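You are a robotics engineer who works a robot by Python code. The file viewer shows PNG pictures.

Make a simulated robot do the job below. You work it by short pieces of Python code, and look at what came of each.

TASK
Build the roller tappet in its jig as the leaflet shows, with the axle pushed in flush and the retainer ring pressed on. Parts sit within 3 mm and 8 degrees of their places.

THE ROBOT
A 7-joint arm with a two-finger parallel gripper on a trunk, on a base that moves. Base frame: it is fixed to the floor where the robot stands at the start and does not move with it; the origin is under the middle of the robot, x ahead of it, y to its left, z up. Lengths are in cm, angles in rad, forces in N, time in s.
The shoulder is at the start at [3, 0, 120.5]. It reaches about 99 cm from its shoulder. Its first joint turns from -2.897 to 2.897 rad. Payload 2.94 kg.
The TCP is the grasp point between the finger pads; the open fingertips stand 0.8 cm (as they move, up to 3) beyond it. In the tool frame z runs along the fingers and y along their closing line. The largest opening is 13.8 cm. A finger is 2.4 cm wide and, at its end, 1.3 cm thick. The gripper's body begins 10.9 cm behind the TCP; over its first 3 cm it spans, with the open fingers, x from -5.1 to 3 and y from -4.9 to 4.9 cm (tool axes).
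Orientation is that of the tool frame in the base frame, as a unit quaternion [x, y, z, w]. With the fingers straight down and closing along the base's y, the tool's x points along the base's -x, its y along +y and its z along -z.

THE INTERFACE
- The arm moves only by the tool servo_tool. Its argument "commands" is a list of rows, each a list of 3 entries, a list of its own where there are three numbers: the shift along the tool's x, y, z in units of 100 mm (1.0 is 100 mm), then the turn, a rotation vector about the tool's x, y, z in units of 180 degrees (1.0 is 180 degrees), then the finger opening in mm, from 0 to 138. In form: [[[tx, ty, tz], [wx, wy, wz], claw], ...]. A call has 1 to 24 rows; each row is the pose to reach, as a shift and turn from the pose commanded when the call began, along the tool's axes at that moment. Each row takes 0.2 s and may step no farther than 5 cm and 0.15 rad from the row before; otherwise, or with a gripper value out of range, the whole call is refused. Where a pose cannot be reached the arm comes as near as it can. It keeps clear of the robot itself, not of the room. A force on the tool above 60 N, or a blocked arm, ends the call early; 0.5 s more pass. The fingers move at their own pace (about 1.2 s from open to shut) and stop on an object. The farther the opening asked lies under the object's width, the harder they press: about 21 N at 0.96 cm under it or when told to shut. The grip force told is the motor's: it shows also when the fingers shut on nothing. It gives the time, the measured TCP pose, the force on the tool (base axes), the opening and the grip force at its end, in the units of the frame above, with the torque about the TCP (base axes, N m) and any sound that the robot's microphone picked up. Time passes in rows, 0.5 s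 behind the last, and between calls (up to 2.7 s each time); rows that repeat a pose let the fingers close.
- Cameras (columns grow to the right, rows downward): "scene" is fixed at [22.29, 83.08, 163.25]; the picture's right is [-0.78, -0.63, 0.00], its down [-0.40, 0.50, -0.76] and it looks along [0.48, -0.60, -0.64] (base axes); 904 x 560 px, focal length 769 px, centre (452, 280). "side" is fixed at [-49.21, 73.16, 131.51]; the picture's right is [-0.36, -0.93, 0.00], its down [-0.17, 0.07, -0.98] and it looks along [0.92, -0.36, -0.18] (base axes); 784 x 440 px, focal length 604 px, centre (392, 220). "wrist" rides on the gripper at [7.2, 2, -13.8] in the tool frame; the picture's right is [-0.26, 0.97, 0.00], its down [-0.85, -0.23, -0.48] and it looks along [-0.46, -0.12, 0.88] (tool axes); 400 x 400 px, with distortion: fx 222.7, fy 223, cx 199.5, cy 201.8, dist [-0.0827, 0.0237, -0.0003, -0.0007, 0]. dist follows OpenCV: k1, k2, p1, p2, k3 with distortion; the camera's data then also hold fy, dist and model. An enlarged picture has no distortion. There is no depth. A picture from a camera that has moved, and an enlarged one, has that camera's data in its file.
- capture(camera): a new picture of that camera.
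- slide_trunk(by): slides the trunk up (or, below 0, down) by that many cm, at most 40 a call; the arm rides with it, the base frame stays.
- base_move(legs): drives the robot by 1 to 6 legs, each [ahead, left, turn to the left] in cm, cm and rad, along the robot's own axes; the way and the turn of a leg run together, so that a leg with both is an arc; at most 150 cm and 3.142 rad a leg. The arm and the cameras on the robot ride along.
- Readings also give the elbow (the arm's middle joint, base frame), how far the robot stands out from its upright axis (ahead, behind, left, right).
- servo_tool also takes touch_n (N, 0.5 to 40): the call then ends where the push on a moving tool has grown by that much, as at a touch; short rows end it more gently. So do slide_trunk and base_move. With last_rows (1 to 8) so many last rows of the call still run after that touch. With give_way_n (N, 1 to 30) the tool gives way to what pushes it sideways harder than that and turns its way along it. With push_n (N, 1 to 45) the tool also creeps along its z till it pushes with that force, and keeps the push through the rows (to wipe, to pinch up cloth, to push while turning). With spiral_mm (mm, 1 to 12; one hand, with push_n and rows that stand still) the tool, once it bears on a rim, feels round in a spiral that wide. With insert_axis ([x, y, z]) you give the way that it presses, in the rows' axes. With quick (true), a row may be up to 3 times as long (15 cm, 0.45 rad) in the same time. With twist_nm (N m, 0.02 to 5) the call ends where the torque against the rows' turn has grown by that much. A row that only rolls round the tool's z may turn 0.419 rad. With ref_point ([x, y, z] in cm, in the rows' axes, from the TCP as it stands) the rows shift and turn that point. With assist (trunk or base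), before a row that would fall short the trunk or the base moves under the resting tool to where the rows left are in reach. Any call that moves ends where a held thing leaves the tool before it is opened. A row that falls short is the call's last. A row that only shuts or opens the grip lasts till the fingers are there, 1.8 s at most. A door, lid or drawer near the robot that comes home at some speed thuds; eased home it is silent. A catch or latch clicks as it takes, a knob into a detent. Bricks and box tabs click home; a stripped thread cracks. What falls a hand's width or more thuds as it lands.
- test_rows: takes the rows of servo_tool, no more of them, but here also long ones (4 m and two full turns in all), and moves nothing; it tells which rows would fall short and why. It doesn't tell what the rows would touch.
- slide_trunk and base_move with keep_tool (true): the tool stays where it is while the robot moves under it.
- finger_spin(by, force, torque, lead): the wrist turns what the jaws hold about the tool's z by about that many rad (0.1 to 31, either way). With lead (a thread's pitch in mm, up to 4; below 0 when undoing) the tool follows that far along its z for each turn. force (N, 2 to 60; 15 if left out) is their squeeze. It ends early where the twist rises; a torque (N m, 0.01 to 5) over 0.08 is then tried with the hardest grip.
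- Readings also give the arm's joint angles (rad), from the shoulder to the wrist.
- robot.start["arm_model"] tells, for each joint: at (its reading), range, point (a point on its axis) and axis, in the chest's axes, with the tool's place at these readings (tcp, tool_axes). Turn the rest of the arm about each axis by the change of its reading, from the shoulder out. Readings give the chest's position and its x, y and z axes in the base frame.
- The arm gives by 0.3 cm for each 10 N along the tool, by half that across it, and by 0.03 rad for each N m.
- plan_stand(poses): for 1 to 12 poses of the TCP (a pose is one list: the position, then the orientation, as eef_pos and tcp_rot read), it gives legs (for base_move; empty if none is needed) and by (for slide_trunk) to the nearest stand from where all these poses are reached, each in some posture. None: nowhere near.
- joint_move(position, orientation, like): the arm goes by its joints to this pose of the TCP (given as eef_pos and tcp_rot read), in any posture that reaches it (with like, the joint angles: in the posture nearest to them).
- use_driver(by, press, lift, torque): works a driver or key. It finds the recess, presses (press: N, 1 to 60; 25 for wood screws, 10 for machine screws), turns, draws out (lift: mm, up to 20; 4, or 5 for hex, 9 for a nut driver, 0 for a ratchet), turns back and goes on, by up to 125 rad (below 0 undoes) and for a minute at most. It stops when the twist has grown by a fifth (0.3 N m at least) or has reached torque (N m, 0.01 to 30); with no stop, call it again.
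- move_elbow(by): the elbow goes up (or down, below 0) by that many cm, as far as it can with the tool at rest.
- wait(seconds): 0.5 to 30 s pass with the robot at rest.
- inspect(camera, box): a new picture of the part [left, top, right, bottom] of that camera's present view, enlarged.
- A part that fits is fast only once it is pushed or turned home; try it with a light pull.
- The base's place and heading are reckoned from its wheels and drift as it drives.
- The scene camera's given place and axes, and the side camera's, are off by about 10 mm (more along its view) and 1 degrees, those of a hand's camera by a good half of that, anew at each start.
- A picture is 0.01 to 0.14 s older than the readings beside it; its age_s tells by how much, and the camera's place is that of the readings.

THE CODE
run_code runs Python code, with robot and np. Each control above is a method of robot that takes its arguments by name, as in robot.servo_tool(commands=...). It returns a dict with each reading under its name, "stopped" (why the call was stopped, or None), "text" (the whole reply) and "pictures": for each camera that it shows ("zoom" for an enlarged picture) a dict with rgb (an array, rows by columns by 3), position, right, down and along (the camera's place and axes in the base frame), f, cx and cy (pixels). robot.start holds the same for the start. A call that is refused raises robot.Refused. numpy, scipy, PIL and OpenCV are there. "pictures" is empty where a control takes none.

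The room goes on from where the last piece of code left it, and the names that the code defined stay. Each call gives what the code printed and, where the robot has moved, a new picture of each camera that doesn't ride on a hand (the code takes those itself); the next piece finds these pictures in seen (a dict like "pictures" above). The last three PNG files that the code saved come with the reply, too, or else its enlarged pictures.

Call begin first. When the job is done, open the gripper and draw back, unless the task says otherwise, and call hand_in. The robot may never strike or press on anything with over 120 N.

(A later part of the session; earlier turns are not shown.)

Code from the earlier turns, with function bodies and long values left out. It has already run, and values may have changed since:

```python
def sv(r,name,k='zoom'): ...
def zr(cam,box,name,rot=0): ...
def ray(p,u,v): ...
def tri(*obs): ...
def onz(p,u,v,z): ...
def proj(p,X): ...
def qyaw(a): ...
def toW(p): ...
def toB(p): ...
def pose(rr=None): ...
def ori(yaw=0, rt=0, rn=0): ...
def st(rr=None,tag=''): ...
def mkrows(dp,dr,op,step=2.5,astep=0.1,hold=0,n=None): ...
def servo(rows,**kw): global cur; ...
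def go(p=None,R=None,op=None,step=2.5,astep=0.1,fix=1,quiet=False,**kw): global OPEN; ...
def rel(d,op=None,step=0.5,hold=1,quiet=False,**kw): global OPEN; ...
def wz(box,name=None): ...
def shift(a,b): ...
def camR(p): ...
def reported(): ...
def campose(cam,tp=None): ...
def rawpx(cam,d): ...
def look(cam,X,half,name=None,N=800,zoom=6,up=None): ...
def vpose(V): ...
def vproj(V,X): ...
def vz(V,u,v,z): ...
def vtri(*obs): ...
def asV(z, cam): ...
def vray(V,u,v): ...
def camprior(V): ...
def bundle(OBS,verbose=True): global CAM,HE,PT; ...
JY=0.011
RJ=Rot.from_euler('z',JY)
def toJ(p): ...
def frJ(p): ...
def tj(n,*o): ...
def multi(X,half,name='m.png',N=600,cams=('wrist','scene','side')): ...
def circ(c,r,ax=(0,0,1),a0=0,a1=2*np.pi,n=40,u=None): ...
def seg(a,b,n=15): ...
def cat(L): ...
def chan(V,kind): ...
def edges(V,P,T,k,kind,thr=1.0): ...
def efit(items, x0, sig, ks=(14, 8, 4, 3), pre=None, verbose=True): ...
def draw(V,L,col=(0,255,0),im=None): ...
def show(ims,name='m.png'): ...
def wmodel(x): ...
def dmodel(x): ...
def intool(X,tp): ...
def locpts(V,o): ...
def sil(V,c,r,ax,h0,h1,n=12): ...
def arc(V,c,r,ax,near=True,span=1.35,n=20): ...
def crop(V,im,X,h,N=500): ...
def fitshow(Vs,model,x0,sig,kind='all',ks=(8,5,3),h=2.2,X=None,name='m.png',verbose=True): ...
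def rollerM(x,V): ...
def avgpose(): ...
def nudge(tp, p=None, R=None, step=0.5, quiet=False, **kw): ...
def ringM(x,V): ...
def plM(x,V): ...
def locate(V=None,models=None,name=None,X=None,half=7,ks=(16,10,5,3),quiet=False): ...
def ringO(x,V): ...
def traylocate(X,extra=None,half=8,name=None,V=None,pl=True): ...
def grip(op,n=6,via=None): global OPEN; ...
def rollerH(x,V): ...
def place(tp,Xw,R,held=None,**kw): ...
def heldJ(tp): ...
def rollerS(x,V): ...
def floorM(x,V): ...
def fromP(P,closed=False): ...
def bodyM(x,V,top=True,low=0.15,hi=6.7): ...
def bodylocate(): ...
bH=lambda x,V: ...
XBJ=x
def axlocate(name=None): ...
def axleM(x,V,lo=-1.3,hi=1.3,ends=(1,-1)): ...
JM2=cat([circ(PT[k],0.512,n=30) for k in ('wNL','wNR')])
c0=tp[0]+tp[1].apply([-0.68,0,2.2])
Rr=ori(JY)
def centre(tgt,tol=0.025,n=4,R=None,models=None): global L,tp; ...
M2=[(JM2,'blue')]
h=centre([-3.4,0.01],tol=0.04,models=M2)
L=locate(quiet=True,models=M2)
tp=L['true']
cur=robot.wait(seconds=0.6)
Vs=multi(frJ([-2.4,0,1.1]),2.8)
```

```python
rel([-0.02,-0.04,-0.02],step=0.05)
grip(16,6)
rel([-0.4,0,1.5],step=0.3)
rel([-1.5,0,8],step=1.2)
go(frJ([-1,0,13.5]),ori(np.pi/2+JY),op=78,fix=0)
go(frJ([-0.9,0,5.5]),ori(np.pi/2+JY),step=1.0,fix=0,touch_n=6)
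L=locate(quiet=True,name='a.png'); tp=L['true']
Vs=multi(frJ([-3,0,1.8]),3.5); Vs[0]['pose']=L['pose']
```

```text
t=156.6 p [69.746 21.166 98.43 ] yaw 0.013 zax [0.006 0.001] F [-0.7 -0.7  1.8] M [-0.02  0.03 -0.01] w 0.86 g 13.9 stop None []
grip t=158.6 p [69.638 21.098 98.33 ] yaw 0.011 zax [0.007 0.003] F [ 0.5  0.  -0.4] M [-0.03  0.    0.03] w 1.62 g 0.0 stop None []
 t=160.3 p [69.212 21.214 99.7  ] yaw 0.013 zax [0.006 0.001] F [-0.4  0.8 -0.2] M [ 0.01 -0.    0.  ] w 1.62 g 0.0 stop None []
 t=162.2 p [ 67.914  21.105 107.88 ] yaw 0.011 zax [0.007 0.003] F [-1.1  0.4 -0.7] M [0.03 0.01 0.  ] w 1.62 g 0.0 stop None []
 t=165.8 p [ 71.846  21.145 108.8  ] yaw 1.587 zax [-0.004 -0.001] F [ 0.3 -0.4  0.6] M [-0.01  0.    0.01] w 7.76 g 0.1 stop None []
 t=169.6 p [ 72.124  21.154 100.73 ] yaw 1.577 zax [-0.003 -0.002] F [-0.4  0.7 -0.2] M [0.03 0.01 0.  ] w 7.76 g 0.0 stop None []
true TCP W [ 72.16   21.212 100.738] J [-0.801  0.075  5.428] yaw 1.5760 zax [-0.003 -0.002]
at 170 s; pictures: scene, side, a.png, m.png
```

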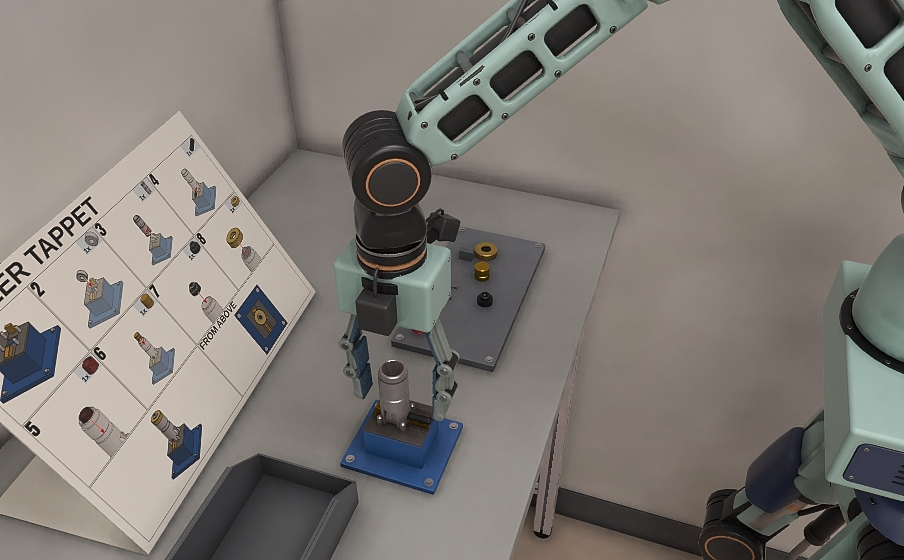

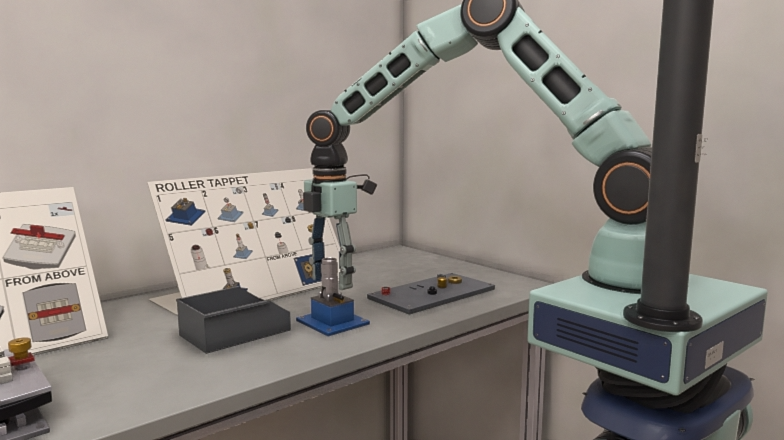

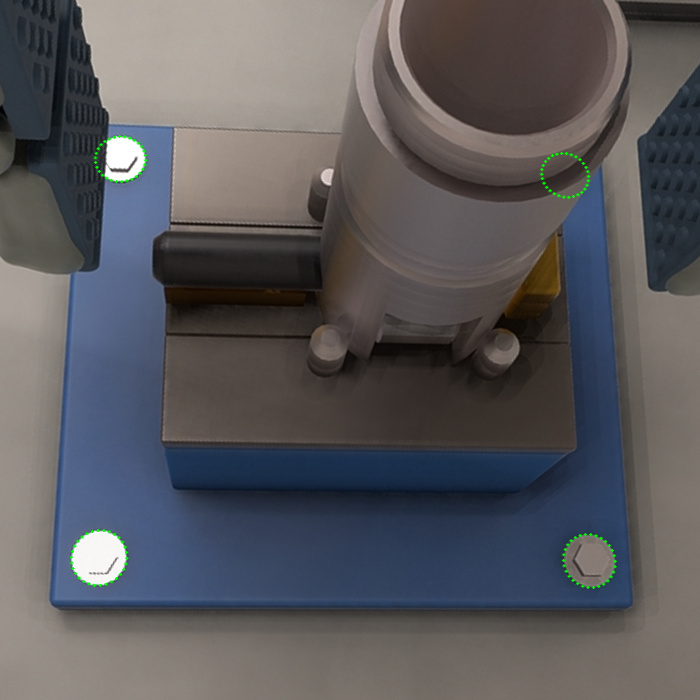

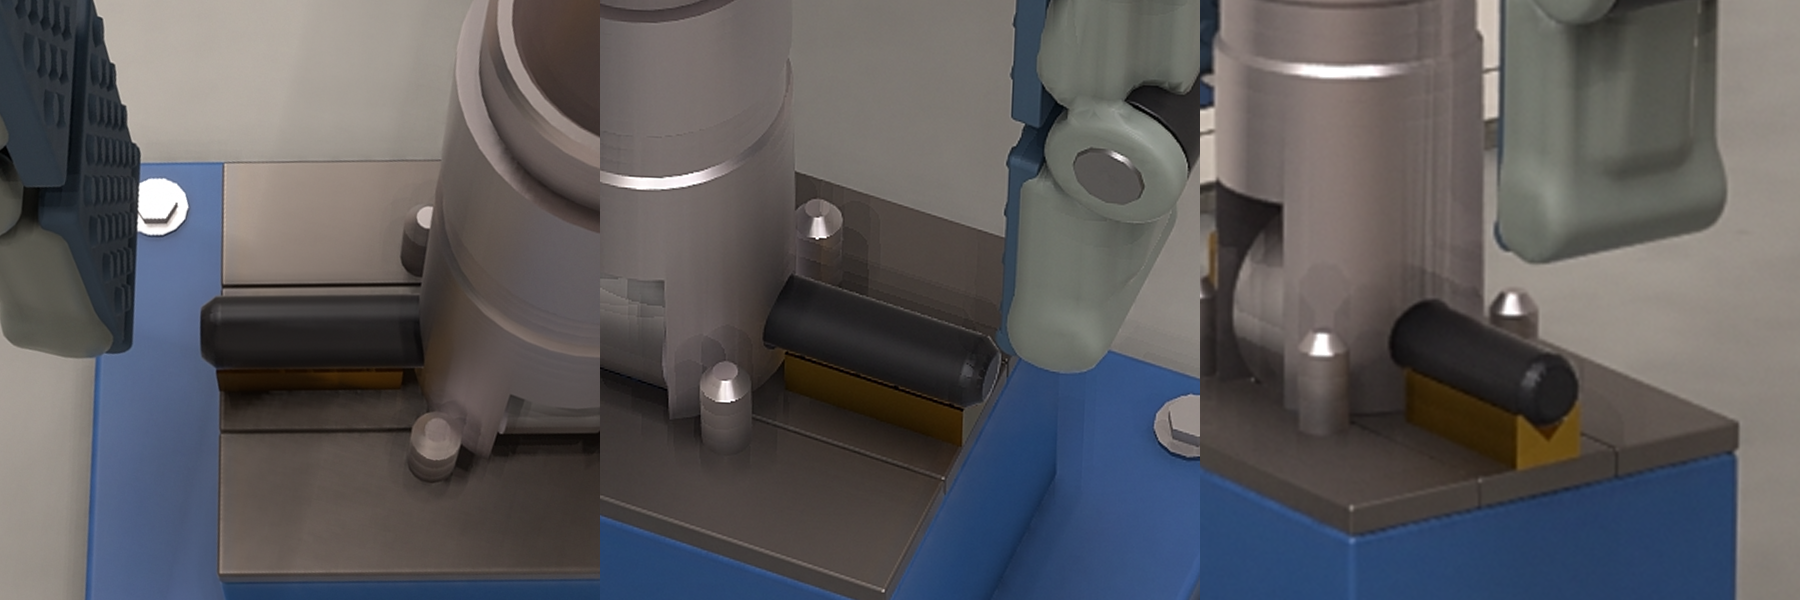

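```python
X,e=vtri((Vs[1],402,352),(Vs[2],301,247)); print(toJ(X),e,intool(X,tp))
xx,_=fitshow(Vs,lambda x,V:axleM(x,V,-1.3,0.8,ends=(-1,)),[*frJ([-2.6,0,.92]),JY,0],[.2,.1,.1,.02,.02],ks=(9,5,3),name=None); print('axle',toJ(xx[:3]))
ext=intool(X,tp)[2]+0.03; print(ext)
Rr=ori(np.pi/2+JY)
nudge(tp,frJ([-0.72,0,0.82+ext]),Rr,step=0.25,touch_n=4)
L=locate(quiet=True); tp=L['true']
Vs=multi(frJ([-3,0,1.2]),2.8); Vs[0]['pose']=L['pose']
```

```text
[-4.807  1.273  3.101] [0.014, 0.014] [-1.181  4.007  2.335]
fit [70.348 21.125 96.226  0.008  0.004] used [(34, 34), (34, 34), (30, 34)] med res 0.78
axle [-2.613  0.008  0.916]
2.3646579457319064
 t=172.0 p [72.234 21.105 98.39 ] yaw 1.581 zax [0.004 0.001] F [-0.5 -0.8  0.3] M [0.02 0.03 0.01] w 7.76 g 0.0 stop None []
true TCP W [72.241 21.087 98.48 ] J [-0.721 -0.051  3.17 ] yaw 1.5836 zax [ 0.004 -0.001]
at 172 s; pictures: scene, side, m.png
```

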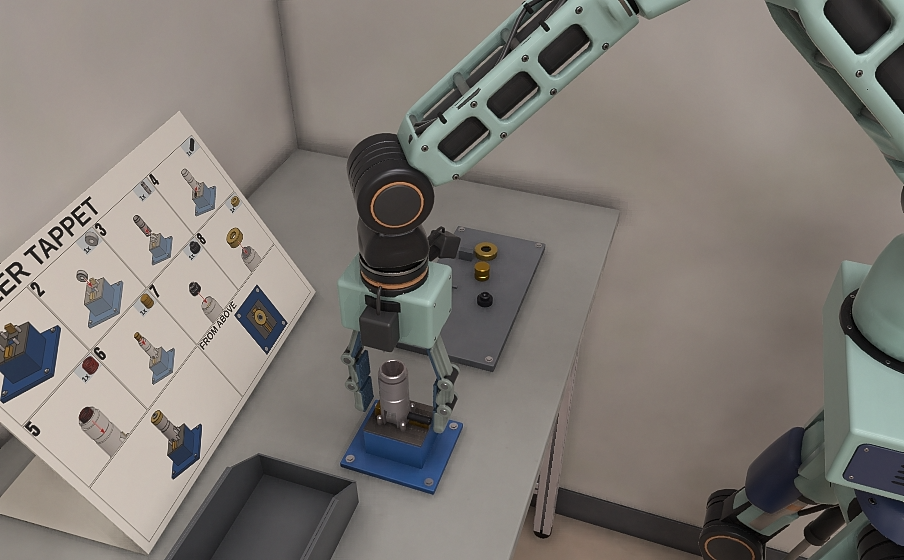

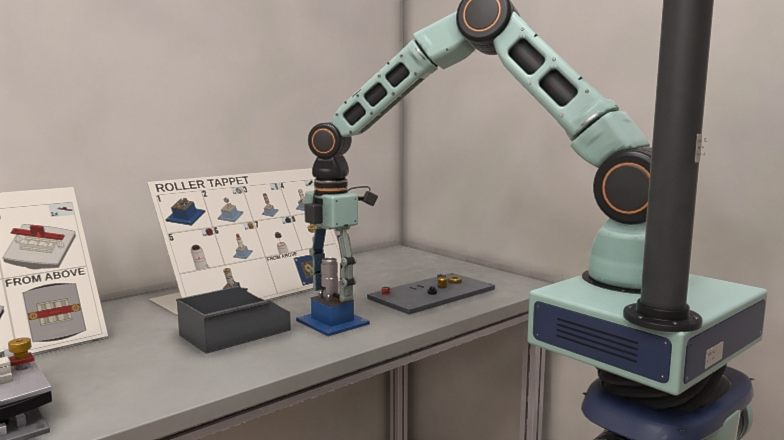

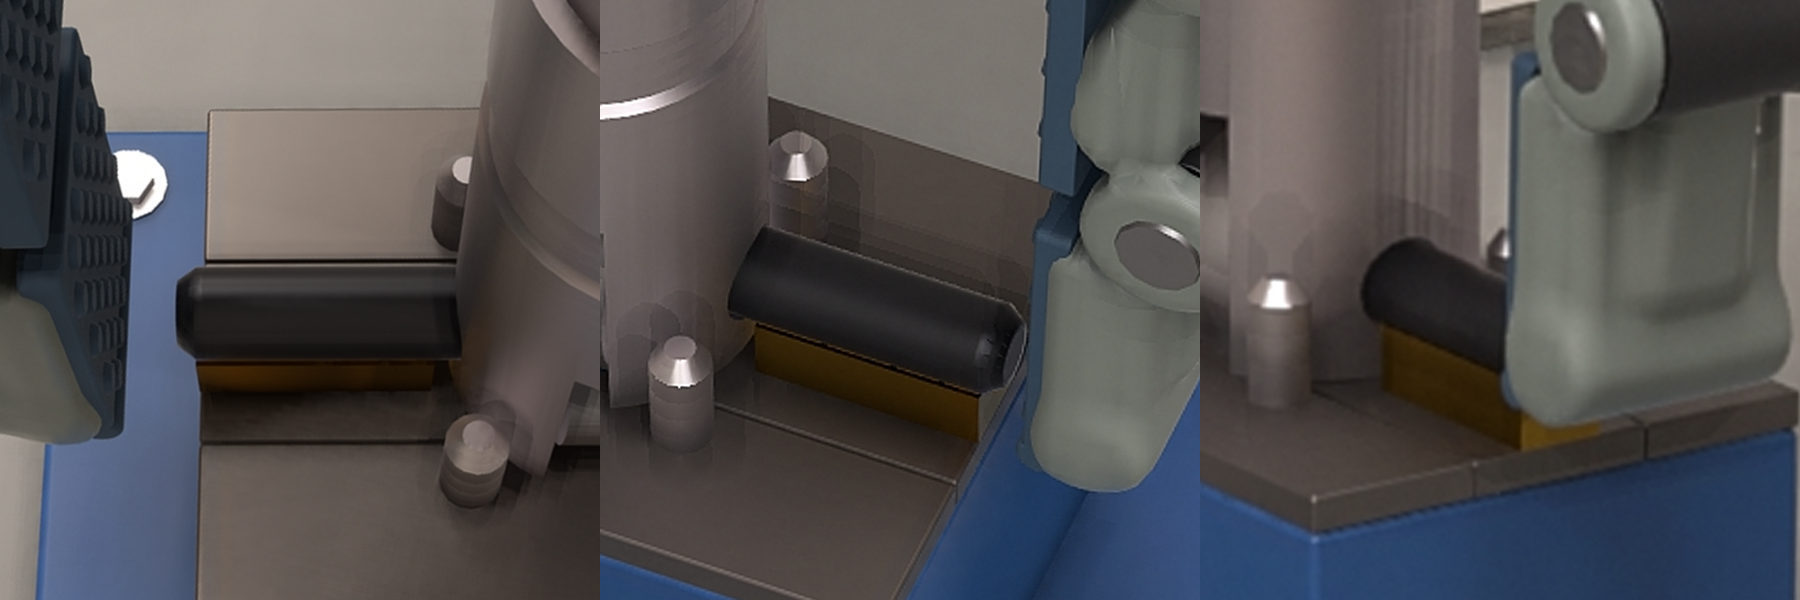

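```python
rel([0,0.04,0.02],step=0.1,quiet=True)
for i in range(4):
    rel(RJ.apply([0.5,0,0]),step=0.07,hold=2,touch_n=8)
    if cur['stopped']: break
L=locate(quiet=True); tp=L['true']
Vs=multi(frJ([-2,0,1.2]),2.8); Vs[0]['pose']=L['pose']
```

```text
t=174.7 p [72.775 21.139 98.63 ] yaw 1.581 zax [0.005 0.004] F [ 0.  -0.9  0.3] M [ 0.03 -0.    0.  ] w 7.76 g 0.1 stop None []
 t=176.9 p [73.205 21.095 98.82 ] yaw 1.581 zax [0.005 0.004] F [-0.1  0.8 -0.4] M [ 0.    0.01 -0.02] w 7.76 g 0.0 stop None []
 t=179.1 p [73.67  21.124 98.57 ] yaw 1.581 zax [0.005 0.004] F [ 0.5 -0.6 -0.2] M [-0.01  0.    0.  ] w 7.76 g 0.1 stop None []
 t=181.3 p [74.197 20.993 98.55 ] yaw 1.581 zax [0.005 0.004] F [ 0.4 -0.7  0.8] M [ 0.01 -0.01  0.02] w 7.76 g 0.0 stop None []
true TCP W [74.175 21.032 98.571] J [ 1.212 -0.127  3.261] yaw 1.5834 zax [0.004 0.001]
at 181 s; pictures: scene, side, m.png
```

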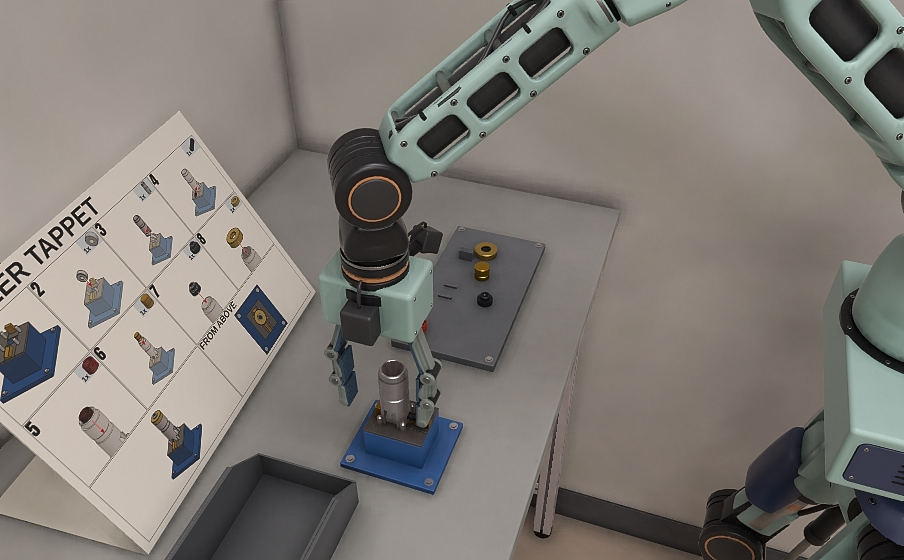

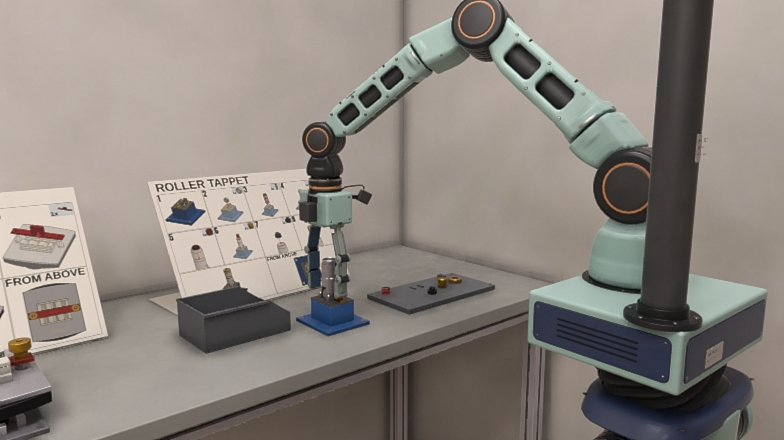

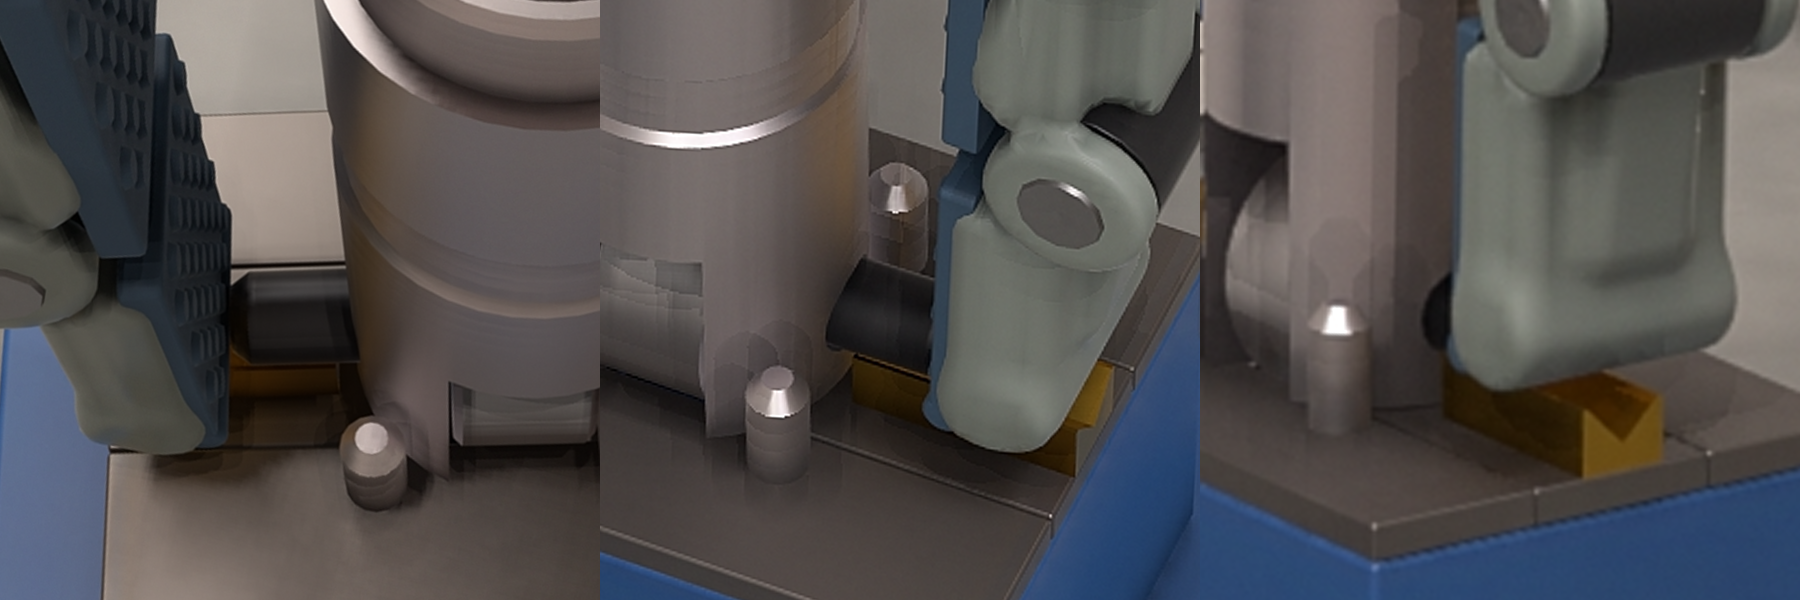

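```python
rel([0,0.11,-0.07],step=0.1,quiet=True)
for i in range(4):
    rel(RJ.apply([0.25,0,0]),step=0.05,hold=3,touch_n=8)
    if cur['stopped']: break
L=locate(quiet=True); tp=L['true']
Vs=multi(frJ([-1.6,0,1.2]),2.8); Vs[0]['pose']=L['pose']
```

```text
t=184.1 p [74.527 21.365 98.35 ] yaw 1.581 zax [0.005 0.004] F [ 0.2 -0.3 -0.3] M [-0.    0.02  0.05] w 7.76 g 0.1 stop None []
 t=186.1 p [74.746 21.204 98.35 ] yaw 1.581 zax [0.005 0.004] F [ 0.3  0.1 -0.6] M [-0.01  0.01  0.01] w 7.76 g 0.0 stop None []
 t=188.1 p [74.875 21.361 98.45 ] yaw 1.581 zax [0.005 0.004] F [-0.3  0.2 -0.5] M [ 0.03 -0.02 -0.01] w 7.76 g 0.1 stop None []
 t=190.1 p [75.133 21.25  98.51 ] yaw 1.581 zax [0.005 0.004] F [ 0.3 -0.1 -0.2] M [-0.02 -0.    0.02] w 7.76 g 0.0 stop None []
true TCP W [75.216 21.278 98.578] J [2.256 0.107 3.268] yaw 1.5835 zax [0.004 0.002]
at 190 s; pictures: scene, side, m.png
```

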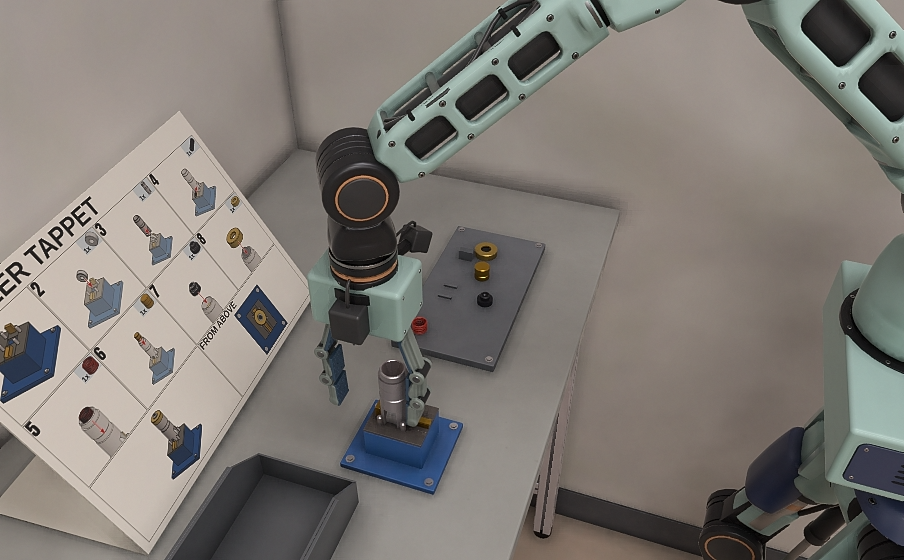

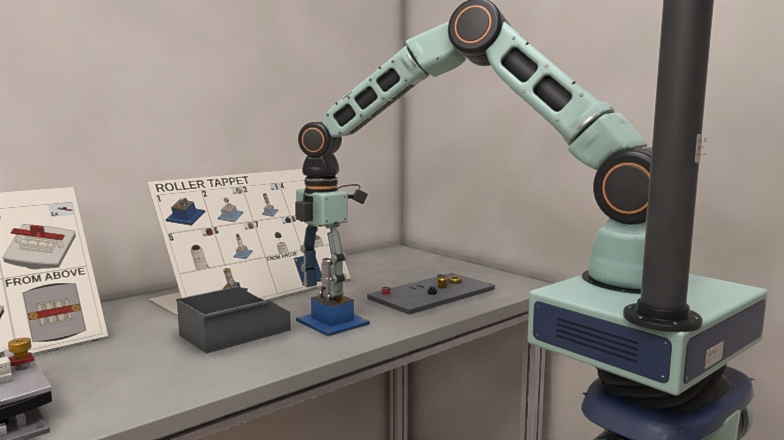

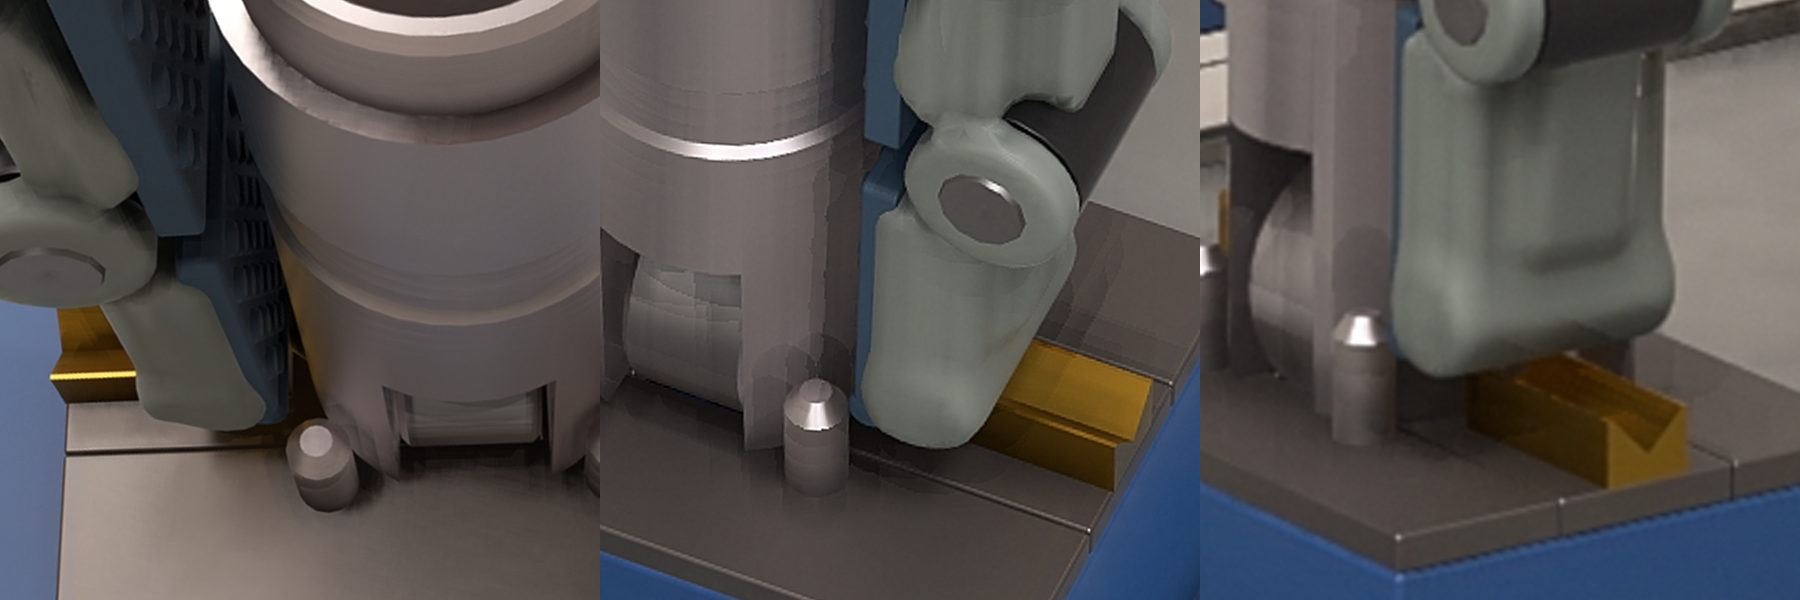

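```python
rel([0,-0.09,-0.04],step=0.1,quiet=True)
rel(RJ.apply([0.22,0,0]),step=0.025,hold=3,touch_n=5)
cur=robot.wait(seconds=0.6);st()
L=locate(quiet=True); tp=L['true']
Vs=multi(frJ([-0.6,0,3.8]),5,None); Vs[0]['pose']=L['pose']
x,_=fitshow(Vs[:2],lambda x,V:bodyM(x,V,top=V['cam']=='scene'),XBJ,[.1,.1,.1,.03,.02,.02],ks=(8,5,3),h=4.8,X=frJ([0,0,3.8]),name='a.png'); print('body J',toJ(x[:3]))
rel([-1.5,0,0],step=0.25); rel([0,0,3],step=0.6)
L=locate(quiet=True); tp=L['true']
Vs=multi(frJ([-1.2,0,1.0]),2.2); Vs[0]['pose']=L['pose']
```

```text
t=193.5 p [75.151 21.18  98.42 ] yaw 1.581 zax [0.005 0.004] F [-1.4  0.7  0. ] M [0.03 0.02 0.02] w 7.8 g 0.2 stop None []
 t=194.1 p [75.151 21.18  98.42 ] yaw 1.581 zax [0.005 0.004] F [-1.1  0.3 -0.7] M [0.01 0.01 0.02] w 7.8 g 0.6 stop None []
true TCP W [75.263 21.161 98.513] J [ 2.301 -0.011  3.203] yaw 1.5834 zax [0.005 0.001]
fit [73.008 21.169 95.334 -0.001 -0.004 -0.003] used [(51, 53), (56, 67)] med res 0.62
body J [0.047 0.022 0.024]
 t=195.8 p [73.791 21.198 98.45 ] yaw 1.581 zax [0.005 0.004] F [-0.5 -0.   0.3] M [-0.01 -0.02  0.03] w 7.76 g 0.0 stop None []
 t=197.4 p [ 73.726  21.284 101.46 ] yaw 1.581 zax [0.005 0.004] F [-0.3  0.9 -0.8] M [-0.02  0.02  0.02] w 7.76 g 0.1 stop None []
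true TCP W [ 73.829  21.192 101.449] J [0.867 0.036 6.139] yaw 1.5839 zax [0.006 0.002]
at 197 s; pictures: scene, side, a.png, m.png
```

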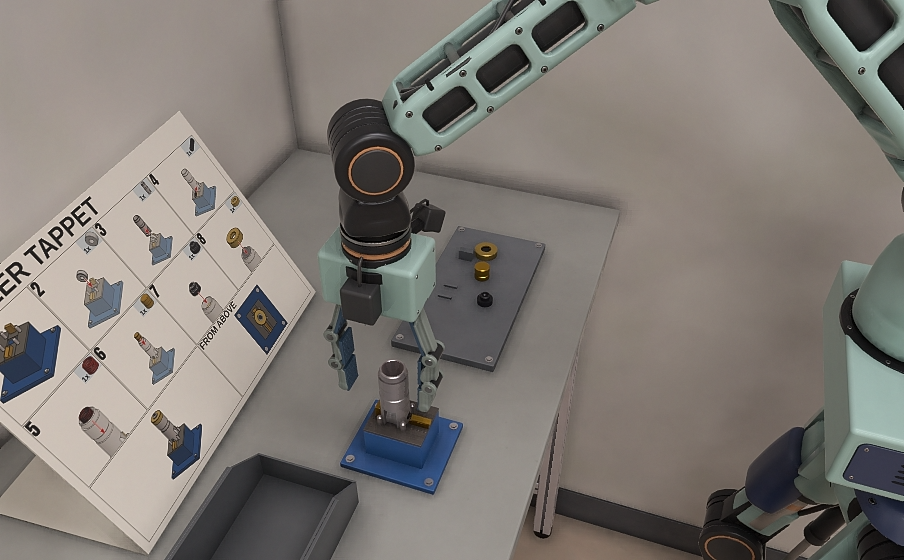

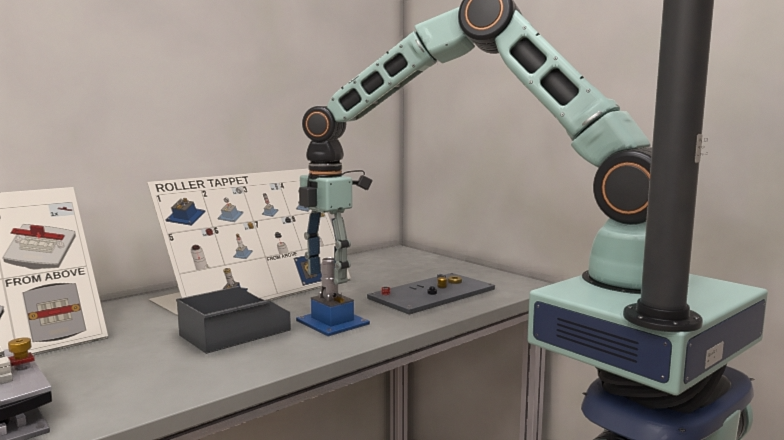

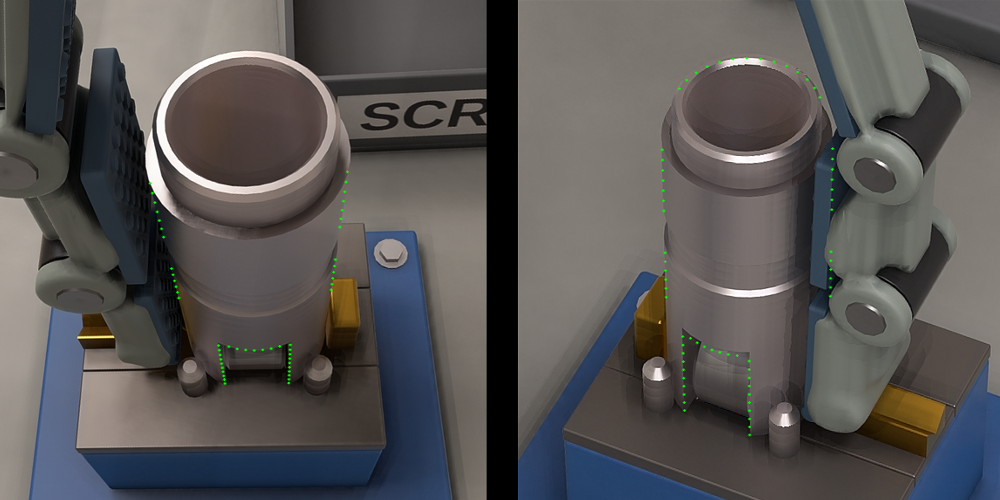

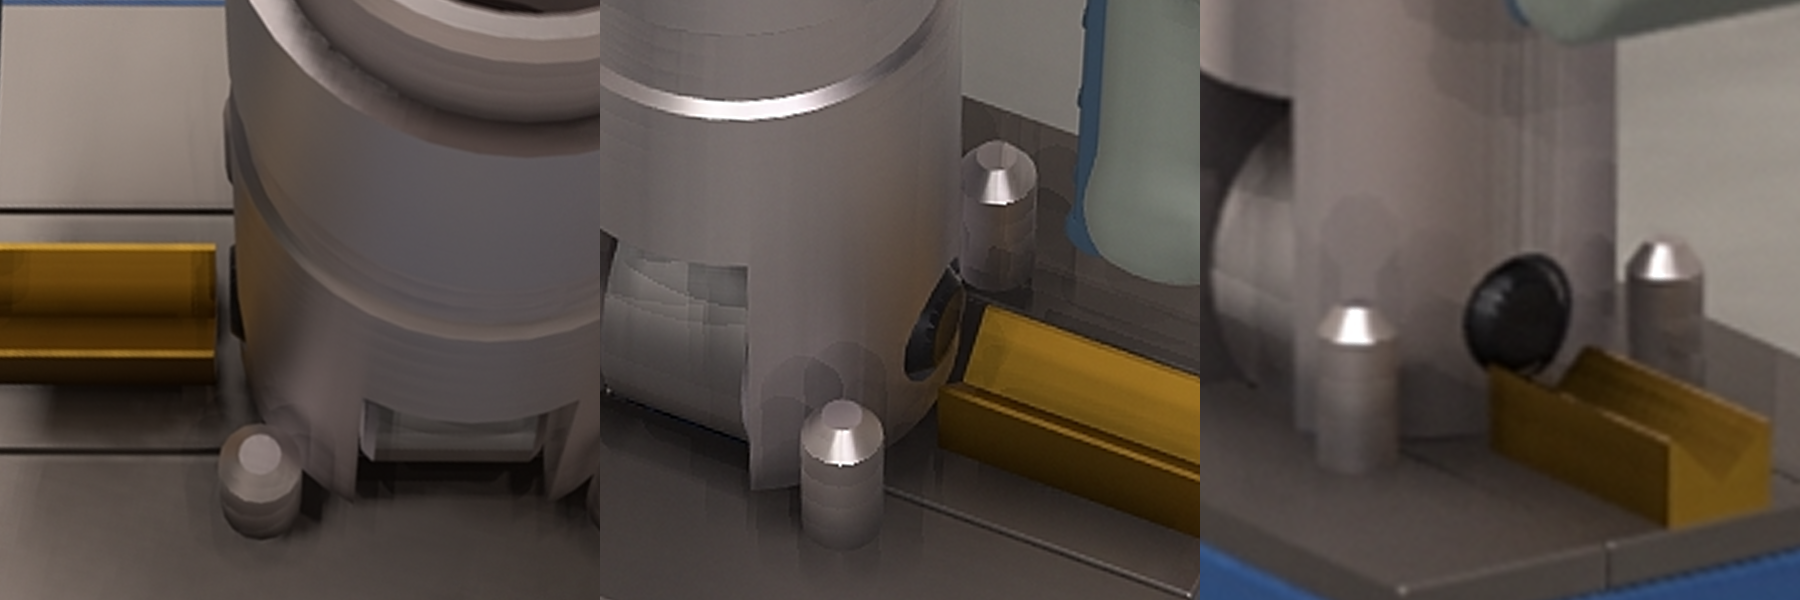

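```python
Rp=ori(np.pi/2+JY+0.2,rt=-0.05); HELD=np.array([1.1,3.9,2.36])
place(tp,frJ([-2.6,-0.12,3.0]),Rp,step=0.4)
L=locate(quiet=True); tp=L['true']; print(heldJ(tp))
place(tp,frJ([-2.1,-0.12,0.88]),Rp,step=0.25,touch_n=4)
L=locate(quiet=True); tp=L['true']; h=heldJ(tp); print(h)
rel(RJ.apply([0.25,-0.12-h[1],0.86-h[2]]),step=0.1,touch_n=4)
L=locate(quiet=True); tp=L['true']; h=heldJ(tp); print(h)
Vs=multi(frJ([-1.6,0,1.2]),2.4)
```

```text
t=198.8 p [ 73.941  22.936 100.87 ] yaw 1.777 zax [0.044 0.001] F [-0.   0.5  0.5] M [ 0.01 -0.   -0.01] w 7.76 g 0.0 stop None []
true TCP W [ 74.039  22.953 100.913] J [1.097 1.795 5.603] yaw 1.7773 zax [0.044 0.001]
[-2.408 -0.039  3.085]
 t=201.0 p [74.14 22.93 98.64] yaw 1.785 zax [0.051 0.005] F [ 0.1 -0.   0. ] M [ 0.02 -0.02  0.02] w 7.76 g 0.1 stop None []
true TCP W [74.267 22.876 98.643] J [1.324 1.715 3.333] yaw 1.7848 zax [0.052 0.004]
[-2.146 -0.14   0.783]
 t=201.9 p [74.357 22.854 98.66 ] yaw 1.785 zax [0.051 0.005] F [-1.  -0.3 -1.3] M [-0.01 -0.01 -0.01] w 7.76 g 0.0 stop None []
true TCP W [74.422 22.942 98.676] J [1.48  1.78  3.366] yaw 1.7849 zax [0.051 0.004]
[-1.992 -0.075  0.818]
at 202 s; pictures: scene, side, m.png
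```

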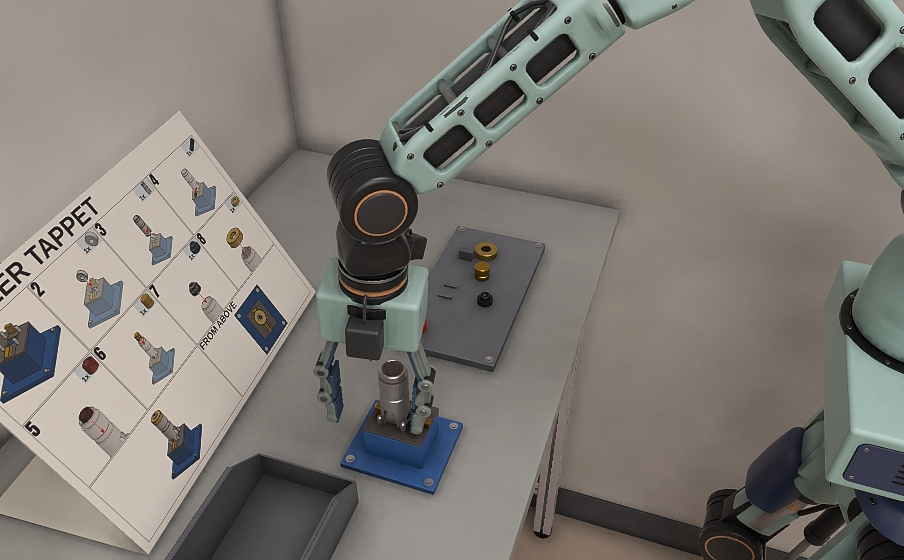

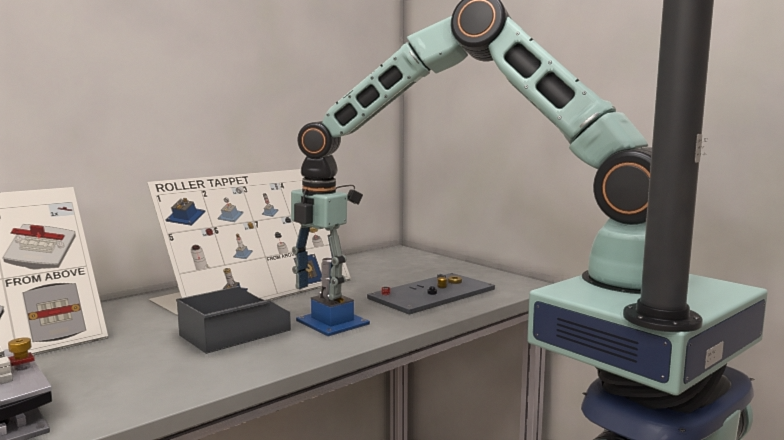

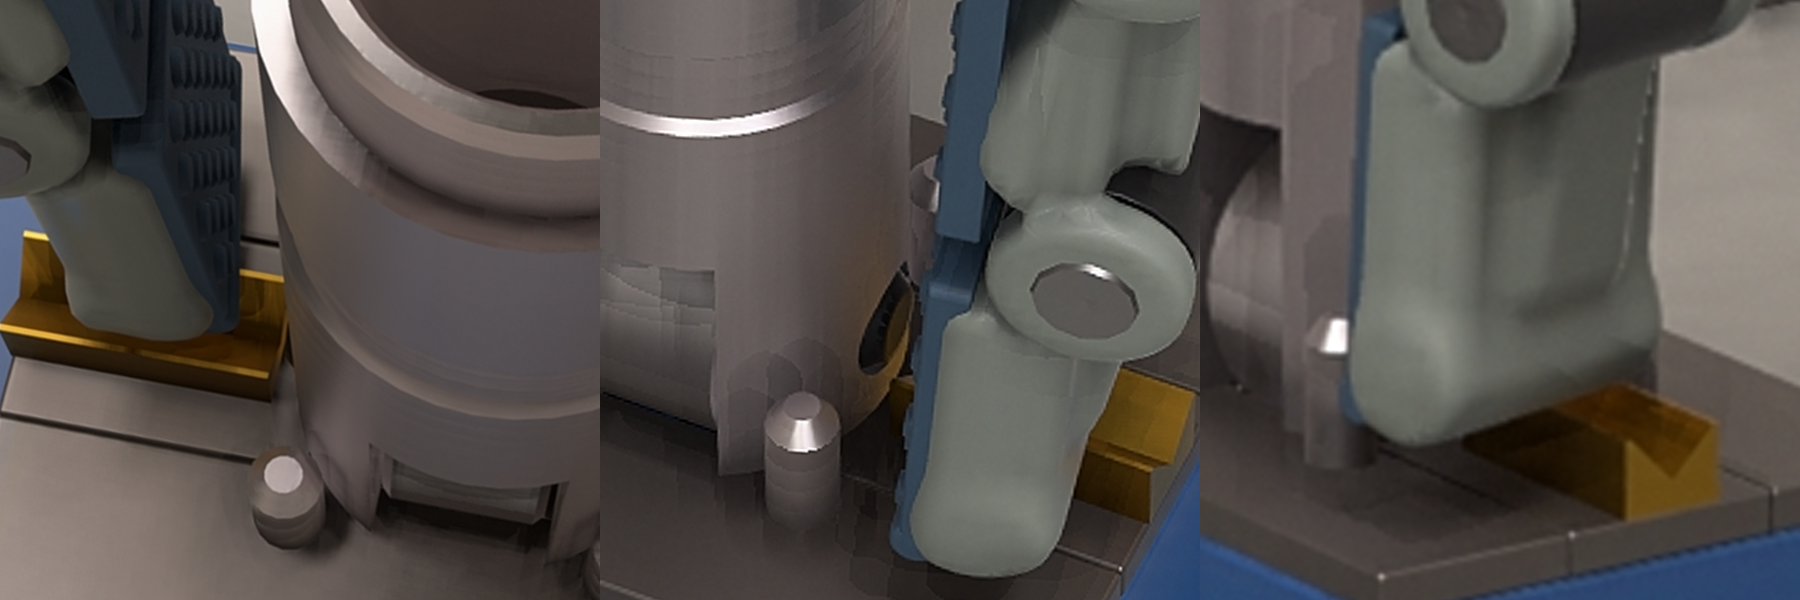

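```python
rel(RJ.apply([0.4,-0.06,0.02]),step=0.05,hold=3,touch_n=6)
for i in range(3):
    if cur['stopped']: break
    rel(RJ.apply([0.15,0,0]),step=0.03,hold=3,touch_n=6); print(cur['text'][-200:] if 'click' in cur['text'] else '')
    if toW(cur['contact_force'])[0]<-6: break
L=locate(quiet=True); tp=L['true']; h=heldJ(tp); print(h)
Vs=multi(frJ([-1.6,0,1.2]),2.4,'a.png')
rel([-1.3,0,0],step=0.2); rel([0,0,3],step=0.6)
L=locate(quiet=True); tp=L['true']
nudge(tp,frJ([0.9,0,6.1]),ori(np.pi/2+JY),step=0.4)
L=locate(quiet=True); tp=L['true']
Vs=multi(frJ([-1.2,0,1.0]),2.2); Vs[0]['pose']=L['pose']
```

```text
t=204.5 p [74.912 22.682 98.84 ] yaw 1.783 zax [0.05  0.004] F [-0.4 -0.9 -0.9] M [-0.02  0.02  0.01] w 7.81 g 0.3 stop None []
 t=206.5 p [74.94  22.704 98.83 ] yaw 1.785 zax [0.05  0.001] F [-2.3 -0.3 -0.9] M [-0.02  0.06  0.01] w 7.87 g 1.9 stop None []

 t=208.5 p [74.966 22.716 98.85 ] yaw 1.785 zax [0.048 0.003] F [-4.  -1.6 -1.8] M [ 0.    0.06 -0.02] w 7.89 g 1.6 stop None []

 t=210.5 p [75.018 22.804 98.7  ] yaw 1.785 zax [0.044 0.004] F [-6.3 -1.1  0.2] M [-0.05  0.17 -0.11] w 7.91 g 3.0 stop None []

true TCP W [75.054 22.758 98.757] J [2.11  1.589 3.447] yaw 1.7826 zax [0.044 0.003]
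[-1.384 -0.261  0.926]
 t=212.3 p [73.868 22.908 98.79 ] yaw 1.785 zax [0.05  0.004] F [ 0.3  0.4 -0.4] M [-0.05 -0.   -0.02] w 7.74 g 0.2 stop None []
 t=213.6 p [ 73.994  22.875 101.71 ] yaw 1.785 zax [0.05  0.004] F [-0.1 -0.5  0.3] M [ 0.03 -0.    0.02] w 7.74 g 0.1 stop None []
true TCP W [ 73.979  22.923 101.716] J [1.037 1.766 6.406] yaw 1.7850 zax [0.052 0.004]
 t=215.1 p [ 73.891  21.058 101.42 ] yaw 1.587 zax [-0.001  0.002] F [-0.7 -0.1 -0.9] M [-0.01  0.    0.02] w 7.74 g 0.0 stop None []
true TCP W [ 73.867  21.029 101.432] J [ 0.904 -0.127  6.122] yaw 1.5871 zax [-0.001 -0.   ]
at 215 s; pictures: scene, side, a.png, m.png
```

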